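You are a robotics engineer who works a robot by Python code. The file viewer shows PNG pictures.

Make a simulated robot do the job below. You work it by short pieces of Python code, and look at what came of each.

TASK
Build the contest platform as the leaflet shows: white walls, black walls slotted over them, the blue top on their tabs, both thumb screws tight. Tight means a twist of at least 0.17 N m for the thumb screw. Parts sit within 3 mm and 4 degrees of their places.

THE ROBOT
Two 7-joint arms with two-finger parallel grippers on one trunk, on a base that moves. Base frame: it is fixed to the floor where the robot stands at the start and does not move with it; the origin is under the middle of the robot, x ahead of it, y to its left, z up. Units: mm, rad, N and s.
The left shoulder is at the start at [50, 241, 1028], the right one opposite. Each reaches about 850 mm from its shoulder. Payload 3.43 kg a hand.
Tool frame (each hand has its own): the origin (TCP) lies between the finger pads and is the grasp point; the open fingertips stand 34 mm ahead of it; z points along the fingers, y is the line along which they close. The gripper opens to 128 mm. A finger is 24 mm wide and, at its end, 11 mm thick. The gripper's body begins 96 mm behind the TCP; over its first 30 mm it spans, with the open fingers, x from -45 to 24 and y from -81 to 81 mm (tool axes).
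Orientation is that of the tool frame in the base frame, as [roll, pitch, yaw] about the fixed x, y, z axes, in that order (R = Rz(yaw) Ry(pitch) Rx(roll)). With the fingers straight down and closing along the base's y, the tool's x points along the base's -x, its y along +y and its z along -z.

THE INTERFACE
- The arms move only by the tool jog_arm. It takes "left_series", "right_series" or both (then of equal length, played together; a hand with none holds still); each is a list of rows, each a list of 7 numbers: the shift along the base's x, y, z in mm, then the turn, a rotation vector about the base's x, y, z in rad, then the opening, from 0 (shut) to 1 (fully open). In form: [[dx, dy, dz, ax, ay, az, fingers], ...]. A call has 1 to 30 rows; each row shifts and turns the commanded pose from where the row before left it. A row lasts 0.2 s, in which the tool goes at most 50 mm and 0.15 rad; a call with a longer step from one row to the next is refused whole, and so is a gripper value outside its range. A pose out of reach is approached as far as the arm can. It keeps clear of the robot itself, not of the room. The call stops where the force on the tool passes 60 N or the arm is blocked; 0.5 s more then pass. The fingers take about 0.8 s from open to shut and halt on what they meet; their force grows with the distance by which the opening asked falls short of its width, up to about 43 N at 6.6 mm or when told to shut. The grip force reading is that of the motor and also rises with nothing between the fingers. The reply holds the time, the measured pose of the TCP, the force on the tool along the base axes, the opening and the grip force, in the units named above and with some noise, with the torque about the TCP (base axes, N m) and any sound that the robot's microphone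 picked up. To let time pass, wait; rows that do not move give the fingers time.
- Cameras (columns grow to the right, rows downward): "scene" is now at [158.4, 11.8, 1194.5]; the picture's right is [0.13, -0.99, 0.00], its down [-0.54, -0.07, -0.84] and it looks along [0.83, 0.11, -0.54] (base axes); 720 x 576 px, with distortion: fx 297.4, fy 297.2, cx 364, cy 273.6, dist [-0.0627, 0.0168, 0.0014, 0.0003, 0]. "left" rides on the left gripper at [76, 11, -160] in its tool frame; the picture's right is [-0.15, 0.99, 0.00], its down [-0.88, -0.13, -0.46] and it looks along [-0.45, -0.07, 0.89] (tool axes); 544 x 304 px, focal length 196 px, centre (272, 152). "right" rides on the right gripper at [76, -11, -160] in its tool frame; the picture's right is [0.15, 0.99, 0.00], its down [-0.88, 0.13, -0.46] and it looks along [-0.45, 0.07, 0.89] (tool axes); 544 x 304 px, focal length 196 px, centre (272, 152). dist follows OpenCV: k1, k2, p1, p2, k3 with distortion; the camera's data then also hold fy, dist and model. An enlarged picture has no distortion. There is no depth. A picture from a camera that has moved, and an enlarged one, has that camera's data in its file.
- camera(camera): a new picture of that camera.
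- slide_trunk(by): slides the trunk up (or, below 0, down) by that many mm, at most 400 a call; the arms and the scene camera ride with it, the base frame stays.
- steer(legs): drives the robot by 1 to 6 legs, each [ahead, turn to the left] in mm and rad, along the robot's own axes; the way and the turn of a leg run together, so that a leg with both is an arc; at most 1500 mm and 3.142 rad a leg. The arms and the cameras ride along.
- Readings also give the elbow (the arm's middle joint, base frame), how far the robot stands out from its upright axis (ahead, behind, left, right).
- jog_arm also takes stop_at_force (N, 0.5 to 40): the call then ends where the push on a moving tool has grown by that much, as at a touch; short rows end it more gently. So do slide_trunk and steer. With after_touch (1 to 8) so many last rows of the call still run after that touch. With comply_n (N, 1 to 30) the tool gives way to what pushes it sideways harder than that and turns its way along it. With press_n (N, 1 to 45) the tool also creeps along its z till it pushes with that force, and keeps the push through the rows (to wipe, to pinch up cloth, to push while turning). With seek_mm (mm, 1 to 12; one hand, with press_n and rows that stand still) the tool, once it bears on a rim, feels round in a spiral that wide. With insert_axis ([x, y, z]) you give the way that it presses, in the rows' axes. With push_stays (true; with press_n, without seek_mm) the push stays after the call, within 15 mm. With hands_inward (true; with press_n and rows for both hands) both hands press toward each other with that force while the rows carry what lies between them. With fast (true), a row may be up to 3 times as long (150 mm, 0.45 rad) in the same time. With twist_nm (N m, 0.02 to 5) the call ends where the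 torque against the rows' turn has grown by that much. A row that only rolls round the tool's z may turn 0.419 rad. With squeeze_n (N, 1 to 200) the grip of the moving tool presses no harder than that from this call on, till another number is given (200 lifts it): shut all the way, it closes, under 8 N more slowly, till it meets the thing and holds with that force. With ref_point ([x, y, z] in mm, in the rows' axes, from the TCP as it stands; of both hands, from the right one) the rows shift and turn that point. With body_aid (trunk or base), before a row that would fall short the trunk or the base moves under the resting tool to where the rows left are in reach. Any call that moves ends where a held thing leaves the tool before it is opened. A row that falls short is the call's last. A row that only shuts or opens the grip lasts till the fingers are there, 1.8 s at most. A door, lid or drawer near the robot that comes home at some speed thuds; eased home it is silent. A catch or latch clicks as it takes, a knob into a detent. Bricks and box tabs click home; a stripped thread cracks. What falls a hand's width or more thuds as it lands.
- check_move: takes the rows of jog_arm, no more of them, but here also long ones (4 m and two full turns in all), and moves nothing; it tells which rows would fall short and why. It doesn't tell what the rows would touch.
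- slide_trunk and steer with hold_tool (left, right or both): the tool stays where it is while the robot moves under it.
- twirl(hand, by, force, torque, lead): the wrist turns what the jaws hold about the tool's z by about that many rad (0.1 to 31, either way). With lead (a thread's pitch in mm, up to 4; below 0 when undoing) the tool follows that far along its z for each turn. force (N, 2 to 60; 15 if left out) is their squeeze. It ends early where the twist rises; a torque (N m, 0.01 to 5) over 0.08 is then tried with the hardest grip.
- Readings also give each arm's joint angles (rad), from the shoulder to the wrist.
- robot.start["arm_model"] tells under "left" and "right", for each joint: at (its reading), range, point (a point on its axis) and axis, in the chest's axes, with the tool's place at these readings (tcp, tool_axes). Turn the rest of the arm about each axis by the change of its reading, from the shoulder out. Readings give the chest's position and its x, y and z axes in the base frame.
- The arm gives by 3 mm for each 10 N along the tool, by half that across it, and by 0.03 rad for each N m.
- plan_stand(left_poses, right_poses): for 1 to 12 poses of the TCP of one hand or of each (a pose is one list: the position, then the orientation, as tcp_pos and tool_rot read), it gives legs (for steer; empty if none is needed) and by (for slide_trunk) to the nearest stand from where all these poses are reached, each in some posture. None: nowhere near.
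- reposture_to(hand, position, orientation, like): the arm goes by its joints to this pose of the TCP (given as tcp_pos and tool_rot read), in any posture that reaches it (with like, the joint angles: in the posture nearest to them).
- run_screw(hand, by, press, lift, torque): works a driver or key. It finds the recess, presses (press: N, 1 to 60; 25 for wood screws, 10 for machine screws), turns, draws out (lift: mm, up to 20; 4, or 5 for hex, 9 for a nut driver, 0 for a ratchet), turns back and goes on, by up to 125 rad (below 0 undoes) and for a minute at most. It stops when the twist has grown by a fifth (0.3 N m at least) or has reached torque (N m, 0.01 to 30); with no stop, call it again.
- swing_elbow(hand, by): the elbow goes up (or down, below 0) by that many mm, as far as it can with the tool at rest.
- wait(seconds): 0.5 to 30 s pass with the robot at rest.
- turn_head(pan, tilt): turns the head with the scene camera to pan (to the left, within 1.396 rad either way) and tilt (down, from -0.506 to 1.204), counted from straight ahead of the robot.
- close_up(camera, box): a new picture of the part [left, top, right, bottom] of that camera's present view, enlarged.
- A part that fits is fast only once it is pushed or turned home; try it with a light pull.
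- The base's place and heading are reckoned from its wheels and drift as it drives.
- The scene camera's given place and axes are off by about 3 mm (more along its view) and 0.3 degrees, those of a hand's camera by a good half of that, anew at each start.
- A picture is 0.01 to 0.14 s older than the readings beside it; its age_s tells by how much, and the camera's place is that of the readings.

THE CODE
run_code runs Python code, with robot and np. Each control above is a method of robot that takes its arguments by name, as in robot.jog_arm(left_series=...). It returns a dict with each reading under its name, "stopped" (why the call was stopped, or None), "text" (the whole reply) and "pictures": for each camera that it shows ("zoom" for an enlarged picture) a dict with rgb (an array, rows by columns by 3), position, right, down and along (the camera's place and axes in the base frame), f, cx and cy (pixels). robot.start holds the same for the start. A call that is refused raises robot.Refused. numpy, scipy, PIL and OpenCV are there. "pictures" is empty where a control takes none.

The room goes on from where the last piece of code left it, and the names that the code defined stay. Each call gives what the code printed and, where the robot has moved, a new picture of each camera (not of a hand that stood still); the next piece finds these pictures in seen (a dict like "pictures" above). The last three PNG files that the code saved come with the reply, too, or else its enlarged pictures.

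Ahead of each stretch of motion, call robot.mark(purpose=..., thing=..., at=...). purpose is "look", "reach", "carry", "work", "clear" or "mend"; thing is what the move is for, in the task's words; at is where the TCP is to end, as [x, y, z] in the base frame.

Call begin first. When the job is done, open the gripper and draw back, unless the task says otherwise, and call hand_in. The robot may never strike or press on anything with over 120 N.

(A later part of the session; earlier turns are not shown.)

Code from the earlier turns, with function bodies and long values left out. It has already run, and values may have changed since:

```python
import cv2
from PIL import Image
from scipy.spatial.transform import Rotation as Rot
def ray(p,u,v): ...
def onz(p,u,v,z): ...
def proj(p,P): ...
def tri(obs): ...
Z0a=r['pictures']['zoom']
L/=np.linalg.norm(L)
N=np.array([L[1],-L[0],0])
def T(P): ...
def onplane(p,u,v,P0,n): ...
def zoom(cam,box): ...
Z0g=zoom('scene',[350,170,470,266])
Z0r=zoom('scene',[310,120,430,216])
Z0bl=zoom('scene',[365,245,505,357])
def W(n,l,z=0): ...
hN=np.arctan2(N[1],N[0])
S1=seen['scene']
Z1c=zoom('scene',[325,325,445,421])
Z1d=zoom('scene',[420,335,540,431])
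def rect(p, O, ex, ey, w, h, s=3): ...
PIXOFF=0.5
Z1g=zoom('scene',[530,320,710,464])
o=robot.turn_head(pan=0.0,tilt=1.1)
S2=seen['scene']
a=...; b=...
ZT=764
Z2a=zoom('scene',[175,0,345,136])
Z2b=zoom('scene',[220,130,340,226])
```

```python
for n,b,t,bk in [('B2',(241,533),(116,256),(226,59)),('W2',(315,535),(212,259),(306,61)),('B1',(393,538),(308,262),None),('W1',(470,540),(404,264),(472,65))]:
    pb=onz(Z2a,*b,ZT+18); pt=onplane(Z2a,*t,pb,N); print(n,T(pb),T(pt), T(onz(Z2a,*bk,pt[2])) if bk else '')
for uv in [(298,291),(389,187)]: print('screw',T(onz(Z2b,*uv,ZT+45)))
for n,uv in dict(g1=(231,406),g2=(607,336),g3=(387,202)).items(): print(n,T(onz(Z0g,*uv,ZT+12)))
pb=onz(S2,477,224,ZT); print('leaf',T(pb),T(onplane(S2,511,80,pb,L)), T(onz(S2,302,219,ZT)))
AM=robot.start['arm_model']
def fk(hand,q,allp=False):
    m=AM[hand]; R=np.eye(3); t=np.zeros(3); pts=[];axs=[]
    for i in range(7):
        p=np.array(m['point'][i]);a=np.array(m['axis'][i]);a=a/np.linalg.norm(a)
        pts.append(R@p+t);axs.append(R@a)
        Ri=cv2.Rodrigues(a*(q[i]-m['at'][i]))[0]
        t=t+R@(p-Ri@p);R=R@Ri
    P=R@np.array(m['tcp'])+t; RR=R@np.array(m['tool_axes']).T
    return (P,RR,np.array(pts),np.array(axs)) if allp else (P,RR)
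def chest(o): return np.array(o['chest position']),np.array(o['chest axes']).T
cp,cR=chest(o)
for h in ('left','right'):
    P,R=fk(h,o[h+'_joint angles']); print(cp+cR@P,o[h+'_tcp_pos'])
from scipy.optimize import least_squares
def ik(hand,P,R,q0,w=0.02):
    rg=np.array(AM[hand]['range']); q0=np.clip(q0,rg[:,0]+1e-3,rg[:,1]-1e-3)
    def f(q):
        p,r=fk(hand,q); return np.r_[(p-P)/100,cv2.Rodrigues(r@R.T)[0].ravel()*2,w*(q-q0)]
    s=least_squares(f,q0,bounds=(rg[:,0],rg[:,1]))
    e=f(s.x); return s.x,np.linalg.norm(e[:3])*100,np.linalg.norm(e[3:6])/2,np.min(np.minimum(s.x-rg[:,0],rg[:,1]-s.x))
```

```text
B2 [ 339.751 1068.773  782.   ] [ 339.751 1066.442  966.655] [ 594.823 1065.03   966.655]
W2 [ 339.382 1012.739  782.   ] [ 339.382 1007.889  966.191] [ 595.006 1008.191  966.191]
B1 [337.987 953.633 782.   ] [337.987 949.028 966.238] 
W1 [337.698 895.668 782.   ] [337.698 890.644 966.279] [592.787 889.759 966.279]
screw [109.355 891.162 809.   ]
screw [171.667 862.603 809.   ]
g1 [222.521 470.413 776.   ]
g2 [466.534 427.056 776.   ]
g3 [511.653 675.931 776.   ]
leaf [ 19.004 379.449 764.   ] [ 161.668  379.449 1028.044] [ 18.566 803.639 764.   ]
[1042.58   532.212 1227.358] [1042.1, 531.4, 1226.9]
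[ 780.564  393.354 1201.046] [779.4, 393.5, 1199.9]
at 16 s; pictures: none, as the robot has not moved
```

```python
def Rz(a): return Rot.from_rotvec([0,0,a]).as_matrix()
UP=np.array([0,0,1.])
def Rdown(yaw,tilt=0):
    # fingers down, leaning 'tilt' toward heading yaw; camera behind
    f=np.array([np.cos(yaw),np.sin(yaw),0]); y=np.cross(UP,f)
    z=-UP*np.cos(tilt)+f*np.sin(tilt); return np.stack([np.cross(y,z),y,z],1)
def Rflat(yaw,s):
    z=np.array([np.cos(yaw),np.sin(yaw),0]); y=UP*s; return np.stack([np.cross(y,z),y,z],1)
rad=np.radians
def test(Nc,Lc,dl,cz,hand,poses,q):
    cp=W(Nc,Lc,cz); cR=Rz(hN+rad(dl)); q=np.array(q)
    for n,P,R in poses:
        for k in range(3): q,ep,er,mg=ik(hand,cR.T@(P-cp),cR.T@R,q)
        pts=fk(hand,q,True)[2]
        print(f'{n:8s} err {ep:5.1f} {er:.3f} margin {mg:.2f}',q.round(2),'elbow',T(cp+cR@pts[3]).round(0))
t=rad(15)
poses=[('W1',W(466,890,938),Rdown(hN,t)),('W1up',W(466,890,1000),Rdown(hN,t)),('far',W(469,555,933),Rdown(hN-rad(100),t)),
('W2',W(466,1008,938),Rdown(hN,t)),('W2up',W(466,1008,1150),Rdown(hN,t)),('near',W(265,591,933),Rdown(hN-rad(100),t)),
('B1',W(466,949,938),Rdown(hN,t)),('rightup',W(349,471,1150),Rdown(hN-rad(10),t)),('right',W(349,471,933),Rdown(hN-rad(10),t)),
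('B2',W(466,1066,938),Rdown(hN,t)),('leftup',W(385,675,1150),Rdown(hN-rad(10),t)),('left',W(385,675,933),Rdown(hN-rad(10),t)),
('s1',W(109,891,825),Rdown(hN-rad(90))),('sfar',W(469,555,1000),Rdown(hN-rad(90))),('s2',W(172,863,825),Rdown(hN-rad(90))),('snear',W(265,591,1000),Rdown(hN-rad(90)))]
test(-215,555,-30,1218,'left',poses,o['left_joint angles'])
for s in (1,-1):
  for dl,cz in ((-30,1218),(0,1150),(15,1150)):
    print(s,dl,cz)
    test(-215,555,dl,cz,'right',[('pre',W(-60,143,795),Rflat(hN,s)),('pick',W(-5,143,795),Rflat(hN,s)),('mid',W(200,100,1000),Rflat(hN+rad(40),s)),('place',W(342,431,975),Rflat(hN+rad(80),s))],o['right_joint angles'])
```

```text
W1       err   0.0 0.000 margin 0.32 [ 1.58  1.55 -1.75  1.45 -1.67  1.17 -2.69] elbow [ 127.  993. 1215.]
W1up     err   0.0 0.000 margin 0.30 [ 1.68  1.56 -1.65  1.46 -1.68  1.36 -2.71] elbow [ 124.  996. 1219.]
far      err  39.0 0.500 margin 0.00 [ 2.03  0.79 -2.57  1.74 -1.89  0.56 -3.  ] elbow [ 236.  819. 1304.]
W2       err   3.4 0.035 margin 0.00 [ 1.7   1.64 -1.87  1.21 -1.58  1.14 -3.  ] elbow [ 104. 1008. 1212.]
W2up     err   9.3 0.080 margin 0.00 [ 2.97  1.48 -2.54  1.12 -1.74  1.72 -3.  ] elbow [ 123.  994. 1254.]
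near     err  23.2 0.223 margin 0.00 [ 2.2   1.01 -2.57  2.27 -1.82  0.84 -3.  ] elbow [ 208.  886. 1307.]
B1       err   0.0 0.000 margin 0.13 [ 2.29  1.62 -2.42  1.33 -1.64  1.18 -2.87] elbow [ 112. 1003. 1206.]
rightup  err   0.0 0.000 margin 0.45 [ 2.31  0.58 -2.12  1.59 -1.21  1.39 -1.94] elbow [ 205.  770. 1392.]
right    err   0.0 0.000 margin 0.28 [ 1.95  0.56 -2.28  1.71 -1.59  1.   -1.67] elbow [ 247.  742. 1306.]
B2       err  12.9 0.135 margin 0.00 [ 1.28  1.67 -1.52  1.17 -1.57  1.06 -3.  ] elbow [  96. 1013. 1222.]
leftup   err   0.0 0.000 margin 0.17 [ 1.81  1.22 -1.34  1.79 -1.6   1.84 -2.25] elbow [ 195.  926. 1252.]
left     err   0.0 0.000 margin 0.60 [ 1.42  1.31 -1.59  1.91 -1.88  1.29 -2.14] elbow [ 180.  946. 1203.]
s1       err   0.0 0.000 margin 0.00 [-0.13  2.08 -1.23  2.35 -2.57  0.32 -3.  ] elbow [ 109.  969. 1351.]
sfar     err  39.4 0.475 margin 0.00 [-0.96  2.5   0.6   1.69 -1.57  0.91 -3.  ] elbow [ 226.  783. 1351.]
s2       err   0.0 0.000 margin 0.00 [-0.53  2.2  -0.76  2.25 -2.3   0.21 -3.  ] elbow [ 164.  914. 1357.]
snear    err  13.9 0.134 margin 0.00 [-1.15  2.13  1.14  2.15 -1.52  1.42 -3.  ] elbow [ 221.  874. 1283.]
1 -30 1218
pre      err   0.0 0.000 margin 0.80 [ 0.25  1.12 -1.64  1.57 -1.96 -1.21 -1.9 ] elbow [-395.   69. 1069.]
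pick     err   0.0 0.000 margin 0.92 [ 0.33  1.05 -1.6   1.56 -1.91 -1.09 -1.92] elbow [-374.   70. 1055.]
mid      err   0.0 0.000 margin 0.27 [ 1.38  0.85 -2.04  1.16 -2.6  -1.05 -0.71] elbow [-218.   24. 1169.]
place    err  17.3 0.102 margin 0.10 [ 1.21 -0.24 -2.14  0.13 -2.7  -1.44 -0.41] elbow [ -10.  263. 1102.]
1 0 1150
pre      err   0.0 0.000 margin 0.05 [-0.08  1.28 -1.89  1.78 -1.68 -1.96 -2.09] elbow [-180.   22. 1045.]
pick     err   0.0 0.000 margin 0.20 [ 0.02  1.33 -1.83  1.84 -1.63 -1.81 -2.09] elbow [-169.   17. 1058.]
mid      err   0.0 0.000 margin 0.64 [-0.09  1.93 -0.91  1.68 -2.18 -1.26 -1.05] elbow [-145.   18. 1242.]
place    err  20.5 0.112 margin 0.00 [-1.15  2.57  0.29  1.5  -2.02 -1.15 -0.97] elbow [  83.  150. 1240.]
1 15 1150
pre      err  87.8 0.506 margin 0.00 [ 1.21  2.57 -2.57  1.95 -2.61 -0.92 -1.2 ] elbow [-293.  100. 1224.]
pick     err  73.0 0.423 margin 0.00 [ 1.32  2.57 -2.57  1.99 -2.54 -0.82 -1.26] elbow [-300.   98. 1197.]
mid      err   0.0 0.000 margin 0.22 [ 1.27  2.2  -2.01  1.7  -2.64 -1.16 -0.78] elbow [-193.   40. 1192.]
place    err   0.0 0.000 margin 0.09 [ 1.4   1.29 -1.93  1.56 -2.77 -0.96 -0.66] elbow [  70.   79. 1126.]
-1 -30 1218
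pre      err  82.8 1.036 margin 0.00 [ 1.78  1.18 -2.57  2.24 -2.86  0.57 -3.  ] elbow [-323.   12. 1228.]
pick     err  72.9 0.977 margin 0.00 [ 1.75  1.07 -2.51  2.15 -2.86  0.52 -3.  ] elbow [-288.   11. 1230.]
mid      err  43.9 0.570 margin 0.00 [ 1.5   0.7  -2.05  0.87 -2.86 -1.21 -3.  ] elbow [-172.   36. 1191.]
place    err  29.7 0.463 margin 0.00 [ 1.29 -0.31 -2.13  0.03 -2.86 -1.45 -3.  ] elbow [   2.  279. 1127.]
-1 0 1150
pre      err 111.7 1.077 margin 0.00 [ 1.31  0.79 -2.57  2.51 -2.86  2.01 -2.09] elbow [  49.  102. 1075.]
pick     err 100.6 0.990 margin 0.00 [ 1.37  0.74 -2.57  2.44 -2.86  2.01 -2.09] elbow [  63.  113. 1086.]
mid      err  50.3 0.563 margin 0.00 [ 0.8   1.91 -1.23  1.71 -2.86 -0.89 -3.  ] elbow [-221.   15. 1214.]
place    err  40.5 0.535 margin 0.00 [ 1.68  0.73 -2.12  1.19 -2.86 -1.06 -3.  ] elbow [  76.  119. 1166.]
-1 15 1150
pre      err 127.7 1.094 margin 0.00 [ 0.8   0.8  -2.57  2.09 -2.86  2.01 -1.56] elbow [ 94. 165. 982.]
pick     err 111.3 1.047 margin 0.00 [ 0.99  0.85 -2.57  2.19 -2.86  2.01 -1.71] elbow [ 117.  161. 1020.]
mid      err  57.3 0.590 margin 0.00 [ 1.22  2.26 -1.72  1.71 -2.86 -1.05 -3.  ] elbow [-206.   48. 1210.]
place    err  48.0 0.583 margin 0.00 [ 2.07  1.18 -2.5   1.56 -2.86 -0.89 -3.  ] elbow [  85.   94. 1197.]
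at 16 s; pictures: none, as the robot has not moved
```

```python
t=0
poses=[('a',W(350,890,1150),Rdown(hN+rad(90),t)),('W1',W(466,890,938),Rdown(hN+np.pi,t)),('W1up',W(466,890,1000),Rdown(hN+np.pi,t)),('far',W(469,555,933),Rdown(hN+rad(80),t)),
('W2',W(466,1008,938),Rdown(hN+np.pi,t)),('W2up',W(466,1008,1150),Rdown(hN+np.pi,t)),('near',W(265,591,933),Rdown(hN+rad(80),t)),
('B1',W(466,949,938),Rdown(hN+np.pi,t)),('rightup',W(349,471,1150),Rdown(hN+rad(170),t)),('right',W(349,471,933),Rdown(hN+rad(170),t)),
('B2',W(466,1066,938),Rdown(hN+np.pi,t)),('leftup',W(385,675,1150),Rdown(hN+rad(170),t)),('left',W(385,675,933),Rdown(hN+rad(170),t)),
('s1',W(109,891,825),Rdown(hN+rad(240))),('sfar',W(469,555,1000),Rdown(hN+rad(170))),('s2',W(172,863,825),Rdown(hN+rad(270))),('snear',W(265,591,1000),Rdown(hN+rad(170)))]
test(-210,620,-30,1218,'left',poses,o['left_joint angles'])
from scipy.spatial.transform import Slerp
def pose(o,h): return np.array(o[h+'_tcp_pos'],float),Rot.from_euler('xyz',o[h+'_tool_rot']).as_matrix()
def path(P0,R0,g0,wps,vmax=40,wmax=0.13,blend=40,ramp=2.0):
    """wps: list of (P,R,g); rounded corners, eased ends; returns rows"""
    Ps=[np.array(P0,float)]+[np.array(w[0],float) for w in wps]; Rs=[R0]+[w[1] for w in wps]; gs=[g0]+[w[2] for w in wps]
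    seg=[max(np.linalg.norm(Ps[i+1]-Ps[i])/vmax,Rot.from_matrix(Rs[i+1]@Rs[i].T).magnitude()/wmax,1e-3) for i in range(len(wps))]
    ts=np.r_[0,np.cumsum(seg)]; sl=Slerp(ts,Rot.from_matrix(np.array(Rs))); Ps=np.array(Ps)
    lin=lambda t: np.array([np.interp(t,ts,Ps[:,k]) for k in range(3)])
    bl=blend if np.ndim(blend) else [blend]*len(wps)
    def pos(t):
        for i in range(1,len(ts)-1):
            b=min(bl[i-1]/vmax,seg[i-1]/2,seg[i]/2)
            if b>0 and abs(t-ts[i])<b:
                u=(t-ts[i]+b)/(2*b); return (1-u)**2*lin(ts[i]-b)+2*u*(1-u)*Ps[i]+u*u*lin(ts[i]+b)
        return lin(t)
    n=1
    while True:
        k=np.arange(n)+.5; v=np.minimum(1,np.minimum(k,n-k)/ramp)
        if v.sum()>=ts[-1]: break
        n+=1
    tt=np.clip(np.r_[0,np.cumsum(v)]/v.sum()*ts[-1],0,ts[-1]); rows=[]
    for a,b in zip(tt[:-1],tt[1:]):
        rows.append([float(x) for x in np.r_[pos(b)-pos(a),(sl(b)*sl(a).inv()).as_rotvec(),np.clip(np.interp(b,ts,gs),0,1)]])
    return rows
G={'left':1.0,'right':1.0}
def brief(o,h):
    P,R=pose(o,h)
    print(h,'T',T(P).round(1),'rot',o[h+'_tool_rot'],'F',o[h+'_contact_force'],'M',o[h+'_ft_torque'],'w',o[h+'_gripper_width'],'ff',o[h+'_finger_force'],'q',o[h+'_joint angles'],'stopped',o['stopped'])
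    for l in o['text'].split('\n'):
        if not l.startswith(('time_s','left_tcp','left_tool','left_contact_force:','left_ft_torque:','left_grip','left_fing','left_joint','left_elbow','right_tcp','right_tool','right_contact_force:','right_ft_torque:','right_grip','right_fing','right_joint','right_elbow','trunk travel','robot x','stands out','chest','head pan')): print('   |',l)
def plan(h,wps,**k):
    P,R=pose(o,h); return path(P,R,G[h],wps,**k)
def run(h,rows,**k):
    global o
    for i in range(0,len(rows),30):
        o=robot.jog_arm(**{h+'_series':rows[i:i+30]},**k); G[h]=rows[i:i+30][-1][6]
        if o['stopped']: break
    brief(o,h); return o
def chk(h,rows):
    if len(rows)>30:
        m=int(np.ceil(len(rows)/30)); r2=[]
        for i in range(0,len(rows),m):
            a=np.array(rows[i:i+m]); R=Rot.identity()
            for x in a: R=Rot.from_rotvec(x[3:6])*R
            r2.append([float(x) for x in np.r_[a[:,:3].sum(0),R.as_rotvec(),a[-1,6]]])
        rows=r2
    t=robot.check_move(**{h+'_series':rows})['text']; print(len(rows),t); return t
cp,cR=chest(o); hd=o['robot x, y, heading'][2]
Pp=cp+cR@np.array([390,520,0]); Pp[2]=1130
P0,R0_=pose(o,'left')
rows=plan('left',[((P0+Pp)/2,Rdown(hd+rad(105)),0.62),(Pp,Rdown(hd+rad(210)),0.25)],wmax=0.14)
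chk('left',rows)
```

```text
a        err   0.0 0.000 margin 0.00 [ 2.74  1.47 -2.29  1.67 -1.42  2.01 -0.85] elbow [ 134. 1054. 1257.]
W1       err   0.0 0.000 margin 0.13 [ 2.06  1.2  -2.44  1.23 -1.26  1.25  0.43] elbow [ 197.  992. 1262.]
W1up     err   0.0 0.000 margin 0.15 [ 2.2   1.21 -2.42  1.24 -1.29  1.41  0.44] elbow [ 189.  998. 1277.]
far      err   0.0 0.000 margin 0.47 [ 1.69  0.43 -2.09  0.83 -1.16  1.3  -0.91] elbow [ 260.  759. 1241.]
W2       err   0.0 0.000 margin 0.41 [ 1.88  1.37 -2.16  1.01 -1.37  1.37  0.13] elbow [ 171. 1025. 1231.]
W2up     err   0.0 0.000 margin 0.13 [ 2.33  1.22 -2.09  0.81 -1.53  1.88  0.05] elbow [ 180. 1003. 1295.]
near     err   0.0 0.000 margin 0.55 [ 1.8   0.81 -2.01  1.93 -1.52  1.26 -0.15] elbow [ 253.  877. 1260.]
B1       err   0.0 0.000 margin 0.51 [ 1.81  1.34 -2.05  1.15 -1.42  1.37  0.3 ] elbow [ 179. 1018. 1230.]
rightup  err   0.0 0.000 margin 0.34 [ 2.04  0.34 -1.86  1.08 -1.13  1.67  1.05] elbow [ 230.  744. 1347.]
right    err   0.0 0.000 margin 0.57 [ 1.72  0.39 -2.    1.24 -1.31  1.27  1.14] elbow [ 257.  745. 1253.]
B2       err   0.0 0.000 margin 0.54 [ 1.75  1.37 -2.03  0.8  -1.35  1.39 -0.07] elbow [ 172. 1025. 1223.]
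leftup   err   0.0 0.000 margin 0.26 [ 2.17  0.91 -1.92  1.47 -1.23  1.74  0.87] elbow [ 220.  920. 1328.]
left     err   0.0 0.000 margin 0.50 [ 1.81  0.97 -2.06  1.61 -1.44  1.28  0.93] elbow [ 238.  923. 1254.]
s1       err   0.0 0.000 margin 0.04 [ 1.64  2.14 -2.4   2.48 -2.24  1.16  2.07] elbow [ -44. 1114. 1193.]
sfar     err   0.0 0.000 margin 0.46 [ 1.66  0.49 -1.72  0.85 -1.44  1.54  0.7 ] elbow [ 262.  773. 1241.]
s2       err   0.0 0.000 margin 0.17 [ 1.49  1.81 -2.18  2.34 -2.08  1.08  2.75] elbow [  57. 1097. 1211.]
snear    err   0.0 0.000 margin 0.52 [ 1.78  0.86 -1.77  1.94 -1.46  1.49  1.41] elbow [ 249.  890. 1259.]
29 every row is in reach
at 16 s; pictures: scene
```

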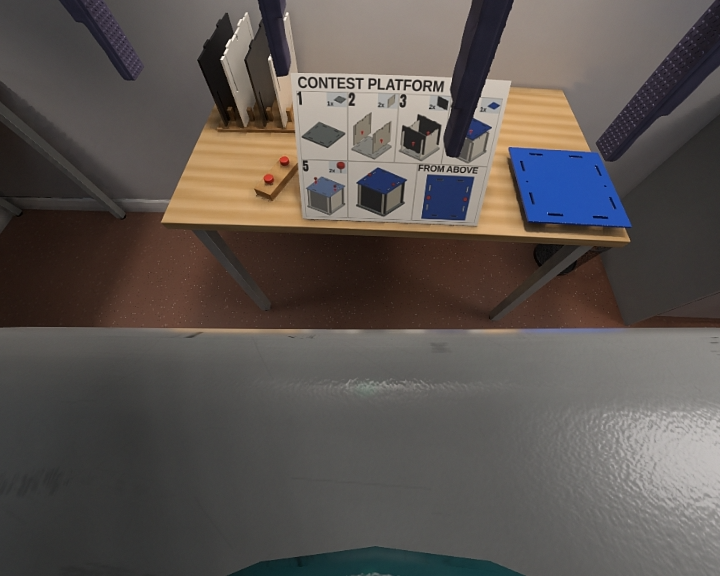

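```python
fl=lambda P:[float(x) for x in P]
robot.mark(purpose='reach',thing='first white wall',at=fl(W(466,890,938)))
run('left',rows)
```

```text
left T [-183.1 1167.8 1129.2] rot [3.14, 0.001, -0.306] F [0.0, 0.2, -0.3] M [-0.01, -0.01, 0.0] w 31.9 ff 0.1 q [2.353, 1.391, -2.004, 1.545, -1.445, 1.911, 0.674] stopped None
   | left joints allow a turn about the tool's z of: [3.665, -2.269]
at 22 s; pictures: scene, left
```

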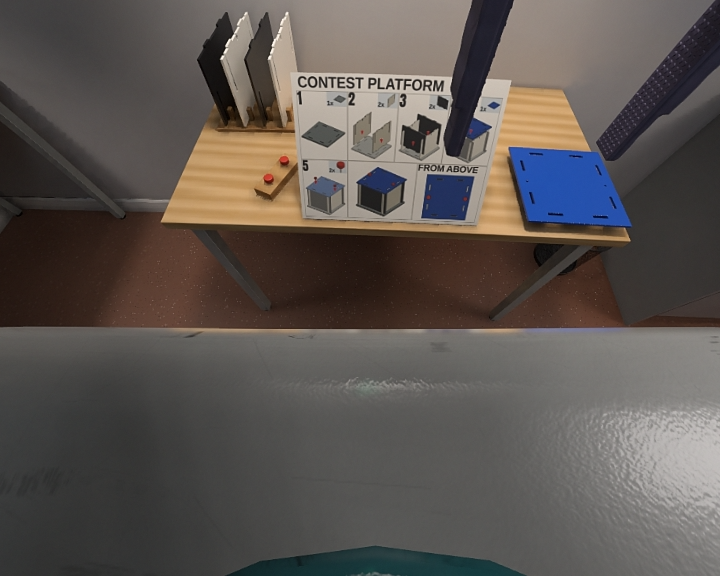

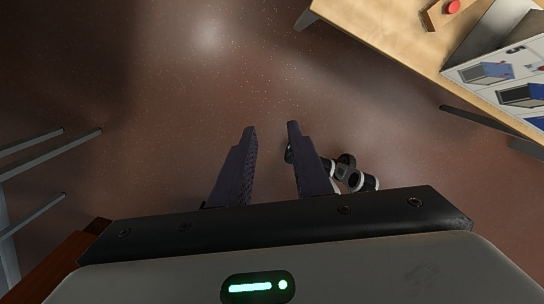

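```python
Z2r=zoom('scene',[180,5,340,133])
o=robot.steer(legs=[[338,-0.15],[0,-0.41]])
brief(o,'left'); x,y,hd=o['robot x, y, heading']; print(T(np.array([x,y,0])),np.degrees(hd-hN))
robot.mark(purpose='look',thing='rack and base plate',at=fl(o['left_tcp_pos']))
o=robot.turn_head(pan=0.62,tilt=0.62)
```

```text
left T [ 384.9  876.3 1130.9] rot [3.141, 0.001, -0.867] F [-0.2, 0.3, 0.0] M [0.03, 0.03, 0.03] w 31.9 ff 0.0 q [2.351, 1.391, -2.004, 1.546, -1.445, 1.913, 0.674] stopped None
[-214.1    617.487    0.   ] -29.901273859392592
at 27 s; pictures: scene, right, left, 026_zoom.png
```

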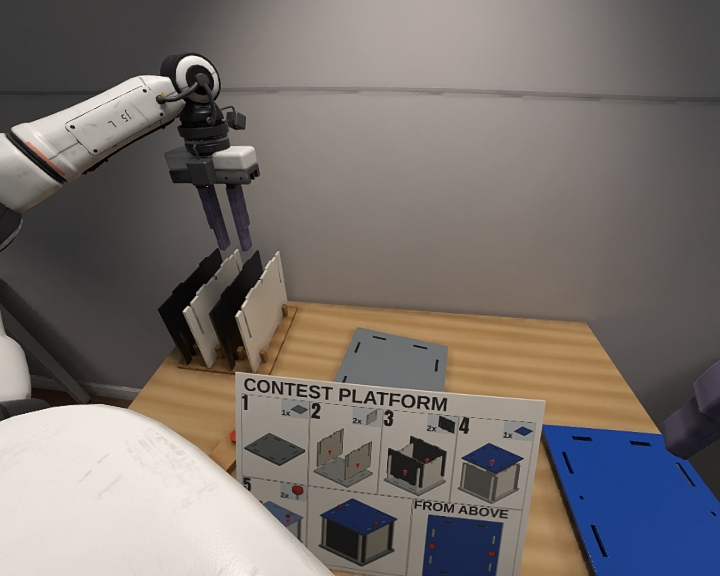

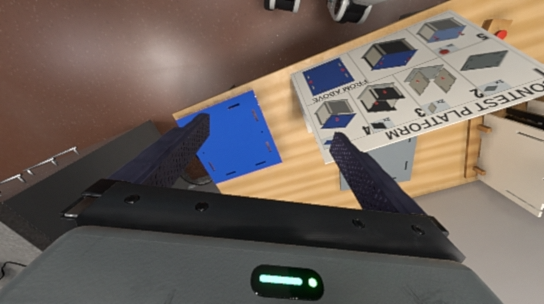

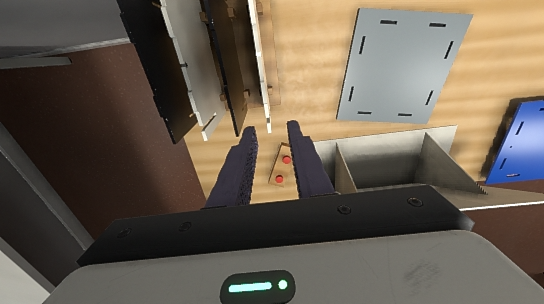

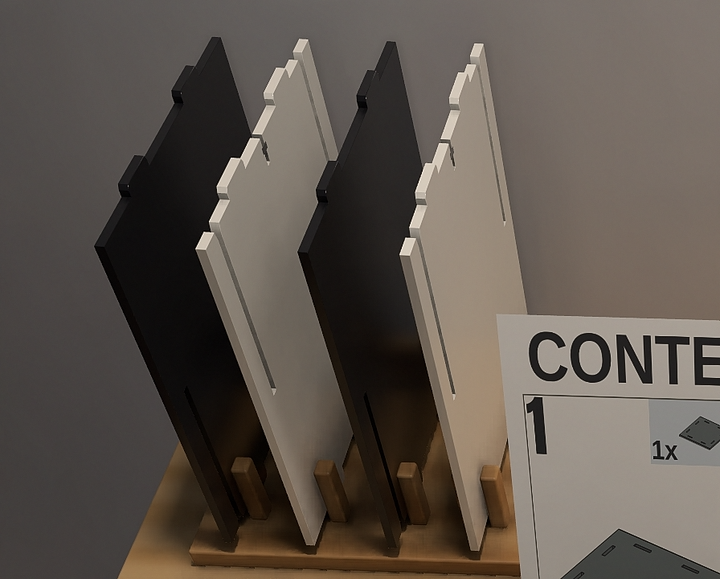

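```python
S3=dict(seen)
Z3g=zoom('scene',[332,310,452,406])
Z3r=zoom('scene',[150,245,315,377])
Z3lg=zoom('left',[295,0,520,126])
for z in (Z3g,Z3r,Z3lg): print(T(z['position']),z['f'],z['cx'],z['cy'],z['rgb'].shape)
```

```text
[ -64.954  592.684 1379.5  ] 1756.4 191.8 -215.4 (579, 720, 3)
[ -64.954  592.684 1379.5  ] 1240.7 924.8 128.3 (579, 720, 3)
[ 461.823  864.228 1290.2  ] 473.6 -54.9 366.7 (304, 544, 3)
at 27 s; pictures: 030_zoom.png, 031_zoom.png, 032_zoom.png
```

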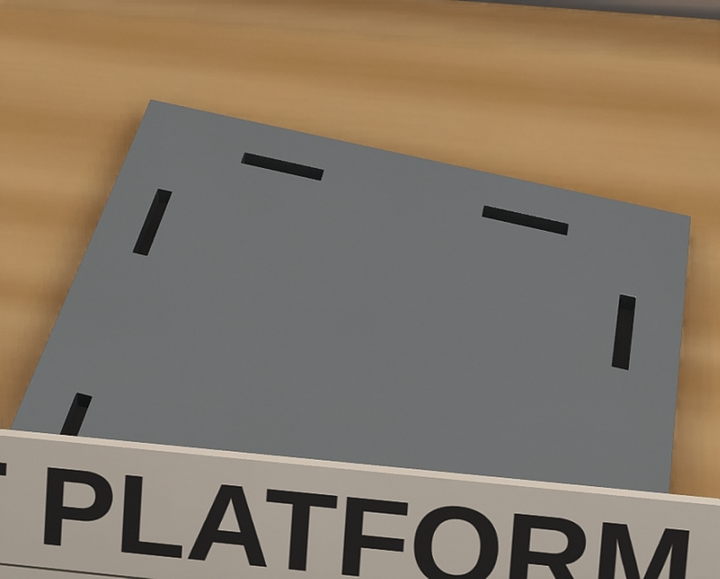

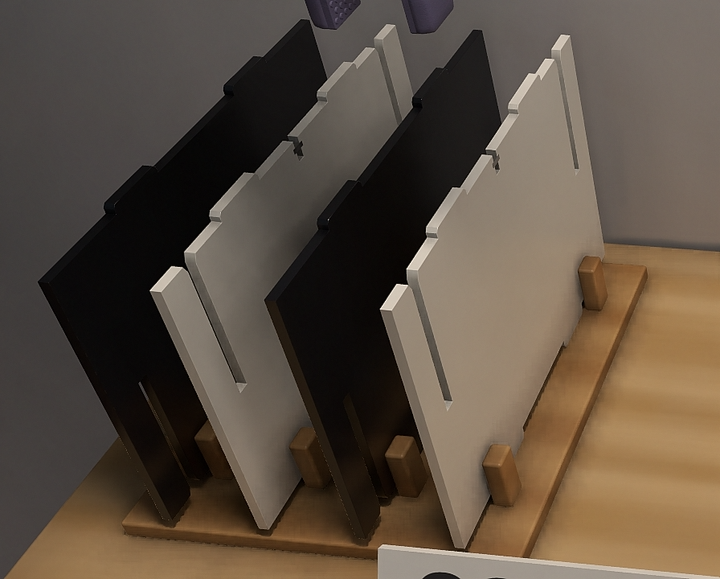

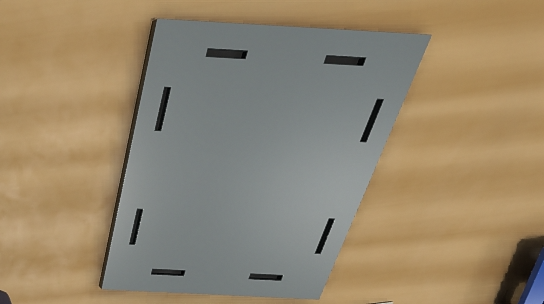

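```python
Z3lw=zoom('left',[110,0,370,145])
Z3rw=zoom('right',[364,100,544,200])
Z3w=zoom('scene',[200,248,350,368])
```

```text
at 27 s; pictures: 033_zoom.png, 034_zoom.png, 035_zoom.png
```

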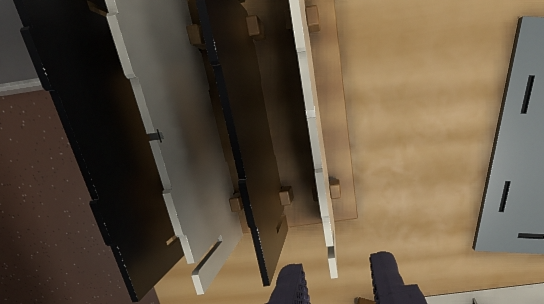

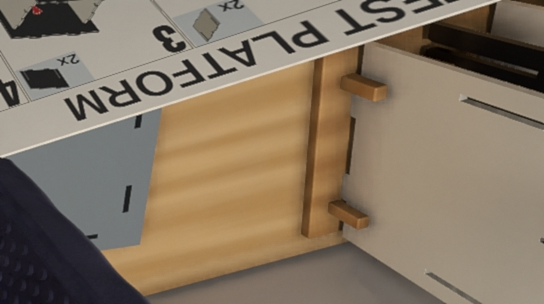

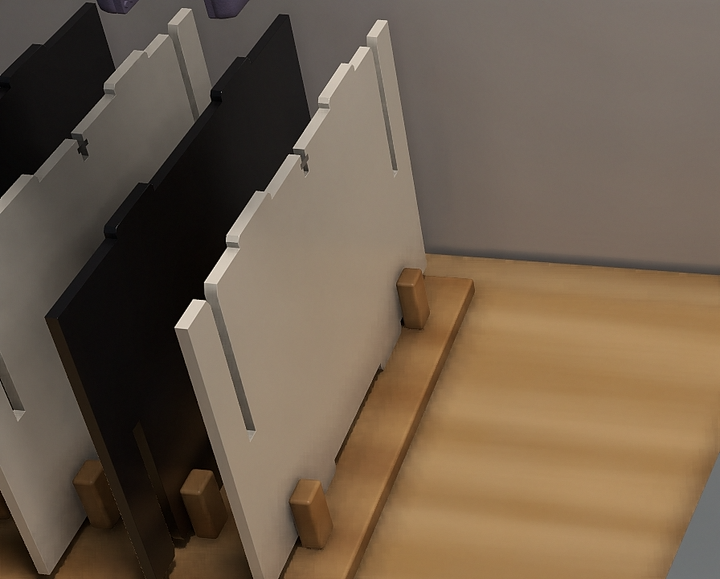

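```python
for n,ob in [('gBL',[(Z3g,151,99.5),(Z3lg,157,19)]),('gBR',[(Z3g,691,216),(Z3lg,432,35)]),
 ('W1front',[(Z3w,182,329),(Z3lw,335,278)]),('W1nut',[(Z3w,300,152),(Z3lw,300.5,52)]),('W2front',[(Z3r,156,291),(Z3lw,201,294)]),('B1front',[(Z3r,270,301),(Z3lw,268,286)]),('B2front',[(Z3r,44,282),(Z3lw,136,302)]),
 ('slotbot',[(Z3w,255,431),(Z3rw,459,96)])]:
    X,e=tri(ob); print(n,T(X),np.round(e,1))
for uv in [(157,19),(432,35),(320,299),(103,289)]: print(T(onz(Z3lg,*uv,776)))
for uv in [(151,99.5),(691,216)]: print(T(onz(Z3g,*uv,776)))
a=rect(Z3w,W(320,886,990),N,-UP,300,240,3)
Image.fromarray(a).save('a.png')
b=rect(Z3rw,W(320,886,990),N,-UP,300,240,3)
Image.fromarray(b).save('b.png')
c=rect(Z0r,W(320,886,990),N,-UP,300,240,3)
Image.fromarray(c).save('c.png')
```

```text
gBL [517.165 667.242 779.576] [0.3 0.3]
gBR [470.187 423.8   779.563] [0.5 0.5]
W1front [336.675 885.832 968.793] [0.7 0.7]
W1nut [496.612 893.294 945.429] [8.7 8.7]
W2front [ 338.476 1001.474  969.044] [1.1 1.1]
B1front [337.4   943.395 968.894] [1.2 1.2]
B2front [ 339.184 1059.192  969.015] [1.2 1.2]
slotbot [360.424 887.307 873.205] [4.4 4.4]
[517.715 665.566 776.   ]
[470.495 420.083 776.   ]
[226.305 466.728 776.   ]
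[273.573 711.189 776.   ]
[520.375 667.924 776.   ]
[472.835 423.253 776.   ]
at 27 s; pictures: a.png, b.png, c.png
```

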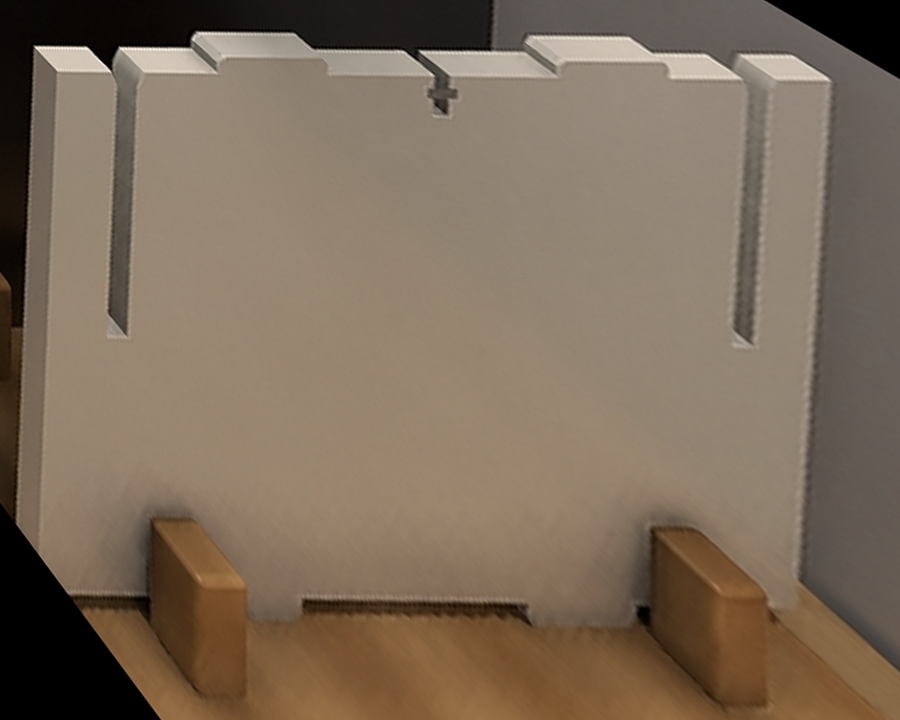

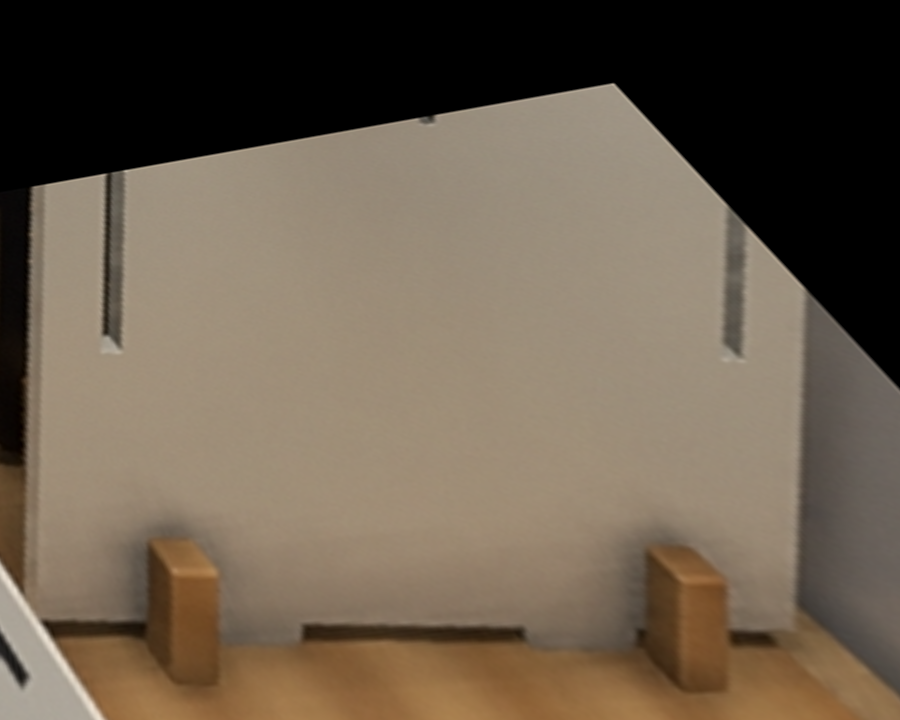

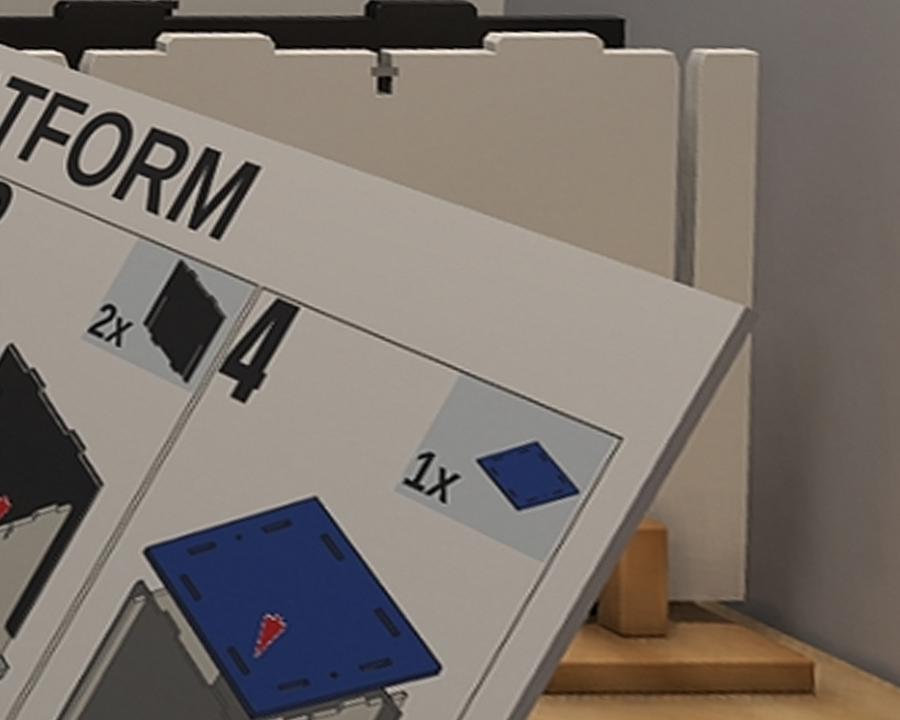

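```python
def corr(p,c):
    R=np.stack([p['right'],p['down'],p['along']],1).astype(float)
    U,_,Vt=np.linalg.svd(R); R=U@Vt
    R2=R@cv2.Rodrigues(np.array(c[3:6],float)/1000)[0]
    q=dict(p); q['position']=np.array(p['position'])+R@np.array(c[:3]); q['right'],q['down'],q['along']=R2.T
    return q
from scipy.ndimage import map_coordinates, gaussian_filter
def smooth(p):
    if '_s' not in p: p['_s']=gaussian_filter(p['rgb'].astype(np.float32),(0.6,0.6,0))
    return p['_s']
def meas_edge(p,a,b,k=3,thr=4,mask=None,step=4,trim=2.5,nmax=12):
    im=smooth(p); H,Wd=im.shape[:2]; d=b-a; ln=np.linalg.norm(d)
    if ln<2*trim-1 or ln>1e4: return np.zeros((0,2))
    d=d/ln; nn=np.array([-d[1],d[0]]); n=max(1,int((ln-2*trim)/step))
    ss=np.arange(-k-1,k+1.01,0.25); out=[]
    for t in (trim+(np.arange(n)+.5)*(ln-2*trim)/n):
        c=a+d*t
        if not(k+2<c[0]<Wd-k-2 and k+2<c[1]<H-k-2): continue
        if mask is not None and not mask(c): continue
        pts=c+ss[:,None,None]*nn+np.array([-1,0,1])[None,:,None]*d*min(1,ln/10)-0.5
        pr=np.stack([map_coordinates(im[...,ch],[pts[...,1],pts[...,0]],order=1).mean(1) for ch in range(3)],1)
        g=np.linalg.norm(pr[4:]-pr[:-4],axis=1); s=ss[2:-2]; i=int(np.argmax(g))
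        if i<2 or i>len(g)-3 or g[i]<thr: continue
        lo,hi=max(0,i-5),min(len(g),i+6); w=np.clip(g[lo:hi]-0.6*g[i],0,None)
        out.append(c+nn*(w@s[lo:hi])/w.sum())
    out=np.array(out).reshape(-1,2)
    if len(out)>nmax: out=out[np.linspace(0,len(out)-1,nmax).round().astype(int)]
    return out
PR=dict(scene=np.zeros(6),left=np.zeros(6),right=np.zeros(6),
  dim=np.array([124.,101.3,54.6,18.3,3.4]), # half size, wall line, slot centre, half slot length, half slot width
  wd=np.array([172.,3.0,17.3,9,5]), # height, half thick, half tab, bottom tab, top tab
  base=np.array([372.,568,779,-10.9]))
SIG=dict(scene=np.array([3,3,5,5,5,5.]),left=np.array([1.8,1.8,3,3,3,3.]),right=np.array([1.8,1.8,3,3,3,3.]))
def bframe(b):
    return W(b[0],b[1],b[2]),Rz(hN+rad(b[3]))
def plate_edges(d,outer=True):
    S,a,b,hl,hw=d; E=[]
    for k in range(4):
        R=Rz(k*np.pi/2)
        if outer: E.append(np.array([[S,-S,0],[S,S,0]])@R.T)
        for s in (-1,1):
            c=np.array([[a-hw,s*b-hl,0],[a+hw,s*b-hl,0],[a+hw,s*b+hl,0],[a-hw,s*b+hl,0]])@R.T
            E+= [c[[i,(i+1)%4]] for i in range(4)]
    return np.array(E)
def base_edges(P):
    O,R=bframe(P['base']); return plate_edges(P['dim'])@R.T+O
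def campic(P,v):
    q=corr(v['pic'],P[v['cam']]) if v.get('cam') else v['pic']
    return corr(q,P[v['extra']]) if v.get('extra') else q
def vproj(P,v):
    E=v['edges'](P); return proj(campic(P,v),E.reshape(-1,3)).reshape(-1,2,2)
def fit(views,free,ks=(3,2,1.5),pts=(),prior={},fs=0.4,verbose=True):
    sizes=[len(PR[k]) for k in free]
    def un(x):
        P=dict(PR); i=0
        for k,n in zip(free,sizes): P[k]=x[i:i+n]; i+=n
        return P
    x0=np.concatenate([PR[k] for k in free]); x=x0.copy()
    for k in ks:
        P=un(x); M=[]
        for v in views:
            uv=vproj(P,v); idx=[];mp=[]
            for j,(a,b) in enumerate(uv):
                m=meas_edge(v['pic'],a,b,k,mask=v.get('mask'),thr=v.get('thr',4),nmax=v.get('nmax',12)); idx+=[j]*len(m); mp.append(m)
            M.append((np.array(idx,int),np.vstack(mp))); v['M']=M[-1]
        def parts(x):
            P=un(x); r=[]
            for v,(idx,mp) in zip(views,M):
                uv=vproj(P,v)[idx]; d=uv[:,1]-uv[:,0]; d/=np.linalg.norm(d,axis=1)[:,None]; e=mp-uv[:,0]
                r.append(d[:,0]*e[:,1]-d[:,1]*e[:,0])
            for v,fn,uv in pts: r.append((proj(campic(P,v),fn(P))-uv)*0.5)
            for kk in free:
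                if kk in prior: r.append((P[kk]-prior[kk][0])/prior[kk][1]*fs)
                elif kk in SIG: r.append(P[kk]/SIG[kk]*fs)
            r.append((x-x0)*1e-3)
            return r
        s=least_squares(lambda x:np.concatenate(parts(x)),x,loss='soft_l1',f_scale=fs); x=s.x
    PR.update({k:np.array(v) for k,v in un(x).items()})
    r=parts(x)
    if verbose:
        print('n,rms,med:',[(len(a),round(float(np.sqrt(np.mean(a**2))),2),round(float(np.median(abs(a))),2)) for a in r[:len(views)] if len(a)])
        if pts: print('pts',np.round(np.array(r[len(views):len(views)+len(pts)])*2,1).tolist())
        sd=np.sqrt(np.diag(np.linalg.pinv(s.jac.T@s.jac)))*fs; SD=un(sd)
        for k in free: print(k,PR[k].round(2),'+-',SD[k].round(2))
def show(views,name,sc=2,box=None,dots=True):
    im=cv2.resize(views[0]['pic']['rgb'],None,fx=sc,fy=sc,interpolation=cv2.INTER_CUBIC)
    cols=[(0,255,0),(255,0,255),(0,255,255),(255,255,0),(255,128,0)]
    for i,v in enumerate(views):
        for a,b in vproj(PR,v):
            if max(abs(a).max(),abs(b).max())<1e4: cv2.line(im,tuple(((a*sc-.5)*16).round().astype(int).tolist()),tuple(((b*sc-.5)*16).round().astype(int).tolist()),cols[i%5],1,cv2.LINE_AA,4)
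        if dots and 'M' in v:
            for m in v['M'][1]: cv2.circle(im,tuple((m*sc).astype(int).tolist()),1,(255,0,0),-1)
    if box: im=im[int(box[1]*sc):int(box[3]*sc),int(box[0]*sc):int(box[2]*sc)]
    Image.fromarray(im).save(name)
vg=dict(pic=Z3g,cam='scene',edges=base_edges,mask=lambda c:c[1]<422+c[0]*0.095)
vl=dict(pic=Z3lg,cam='left',edges=base_edges)
def bpt(sx,sy): return lambda P:bframe(P['base'])[0]+bframe(P['base'])[1]@np.array([sx,sy,0])*P['dim'][0]
pts=[(vg,bpt(1,1),(151,99.5)),(vg,bpt(1,-1),(691,216)),(vl,bpt(1,1),(157,19)),(vl,bpt(1,-1),(432,35)),(vl,bpt(-1,-1),(320,299)),(vl,bpt(-1,1),(103,289))]
fit([],['base','dim','scene','left'],ks=(1,),pts=pts)
Z3l=[zoom('left',b) for b in ([335,2,480,83],[325,55,470,136])]
vls=[dict(pic=z,cam='left',edges=base_edges) for z in Z3l]
fit([vg]+vls,['base','dim','scene','left'],ks=(3,2))
show([vg],'a.png');show([vls[0]],'b.png');show([vls[1]],'c.png')
```

```text
n,rms,med: []
pts [[0.0, 0.1], [-0.0, -0.1], [0.8, 0.1], [-0.2, -0.4], [-0.2, 0.0], [-0.4, 0.4]]
base [372.42 567.77 777.99 -10.84] +- [2.45 3.44 6.05 0.2 ]
dim [123.95 101.3   54.6   18.3    3.4 ] +- [  1.28 400.   400.   400.   400.  ]
scene [ 0.49  0.26  0.97 -0.75  0.72 -1.77] +- [2.67 2.69 4.48 4.14 3.78 3.1 ]
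left [-0.16  0.14 -0.26  0.36 -1.03 -0.01] +- [1.75 1.77 2.65 2.74 2.89 2.82]
n,rms,med: [(164, 0.1, 0.08), (144, 0.14, 0.09), (141, 0.15, 0.11)]
base [371.28 567.04 771.83 -10.93] +- [1.98 2.51 4.33 0.18]
dim [125.17 102.23  55.11  18.65   3.33] +- [1.02 0.84 0.45 0.16 0.03]
scene [-0.4  -0.73 -1.5  -6.28  2.41 -1.01] +- [2.34 2.5  4.2  0.87 2.54 1.89]
left [ 0.14 -0.18  0.75 -0.98 -3.11 -2.32] +- [1.7  1.76 2.4  0.75 1.47 2.75]
at 27 s; pictures: a.png, b.png, c.png
```

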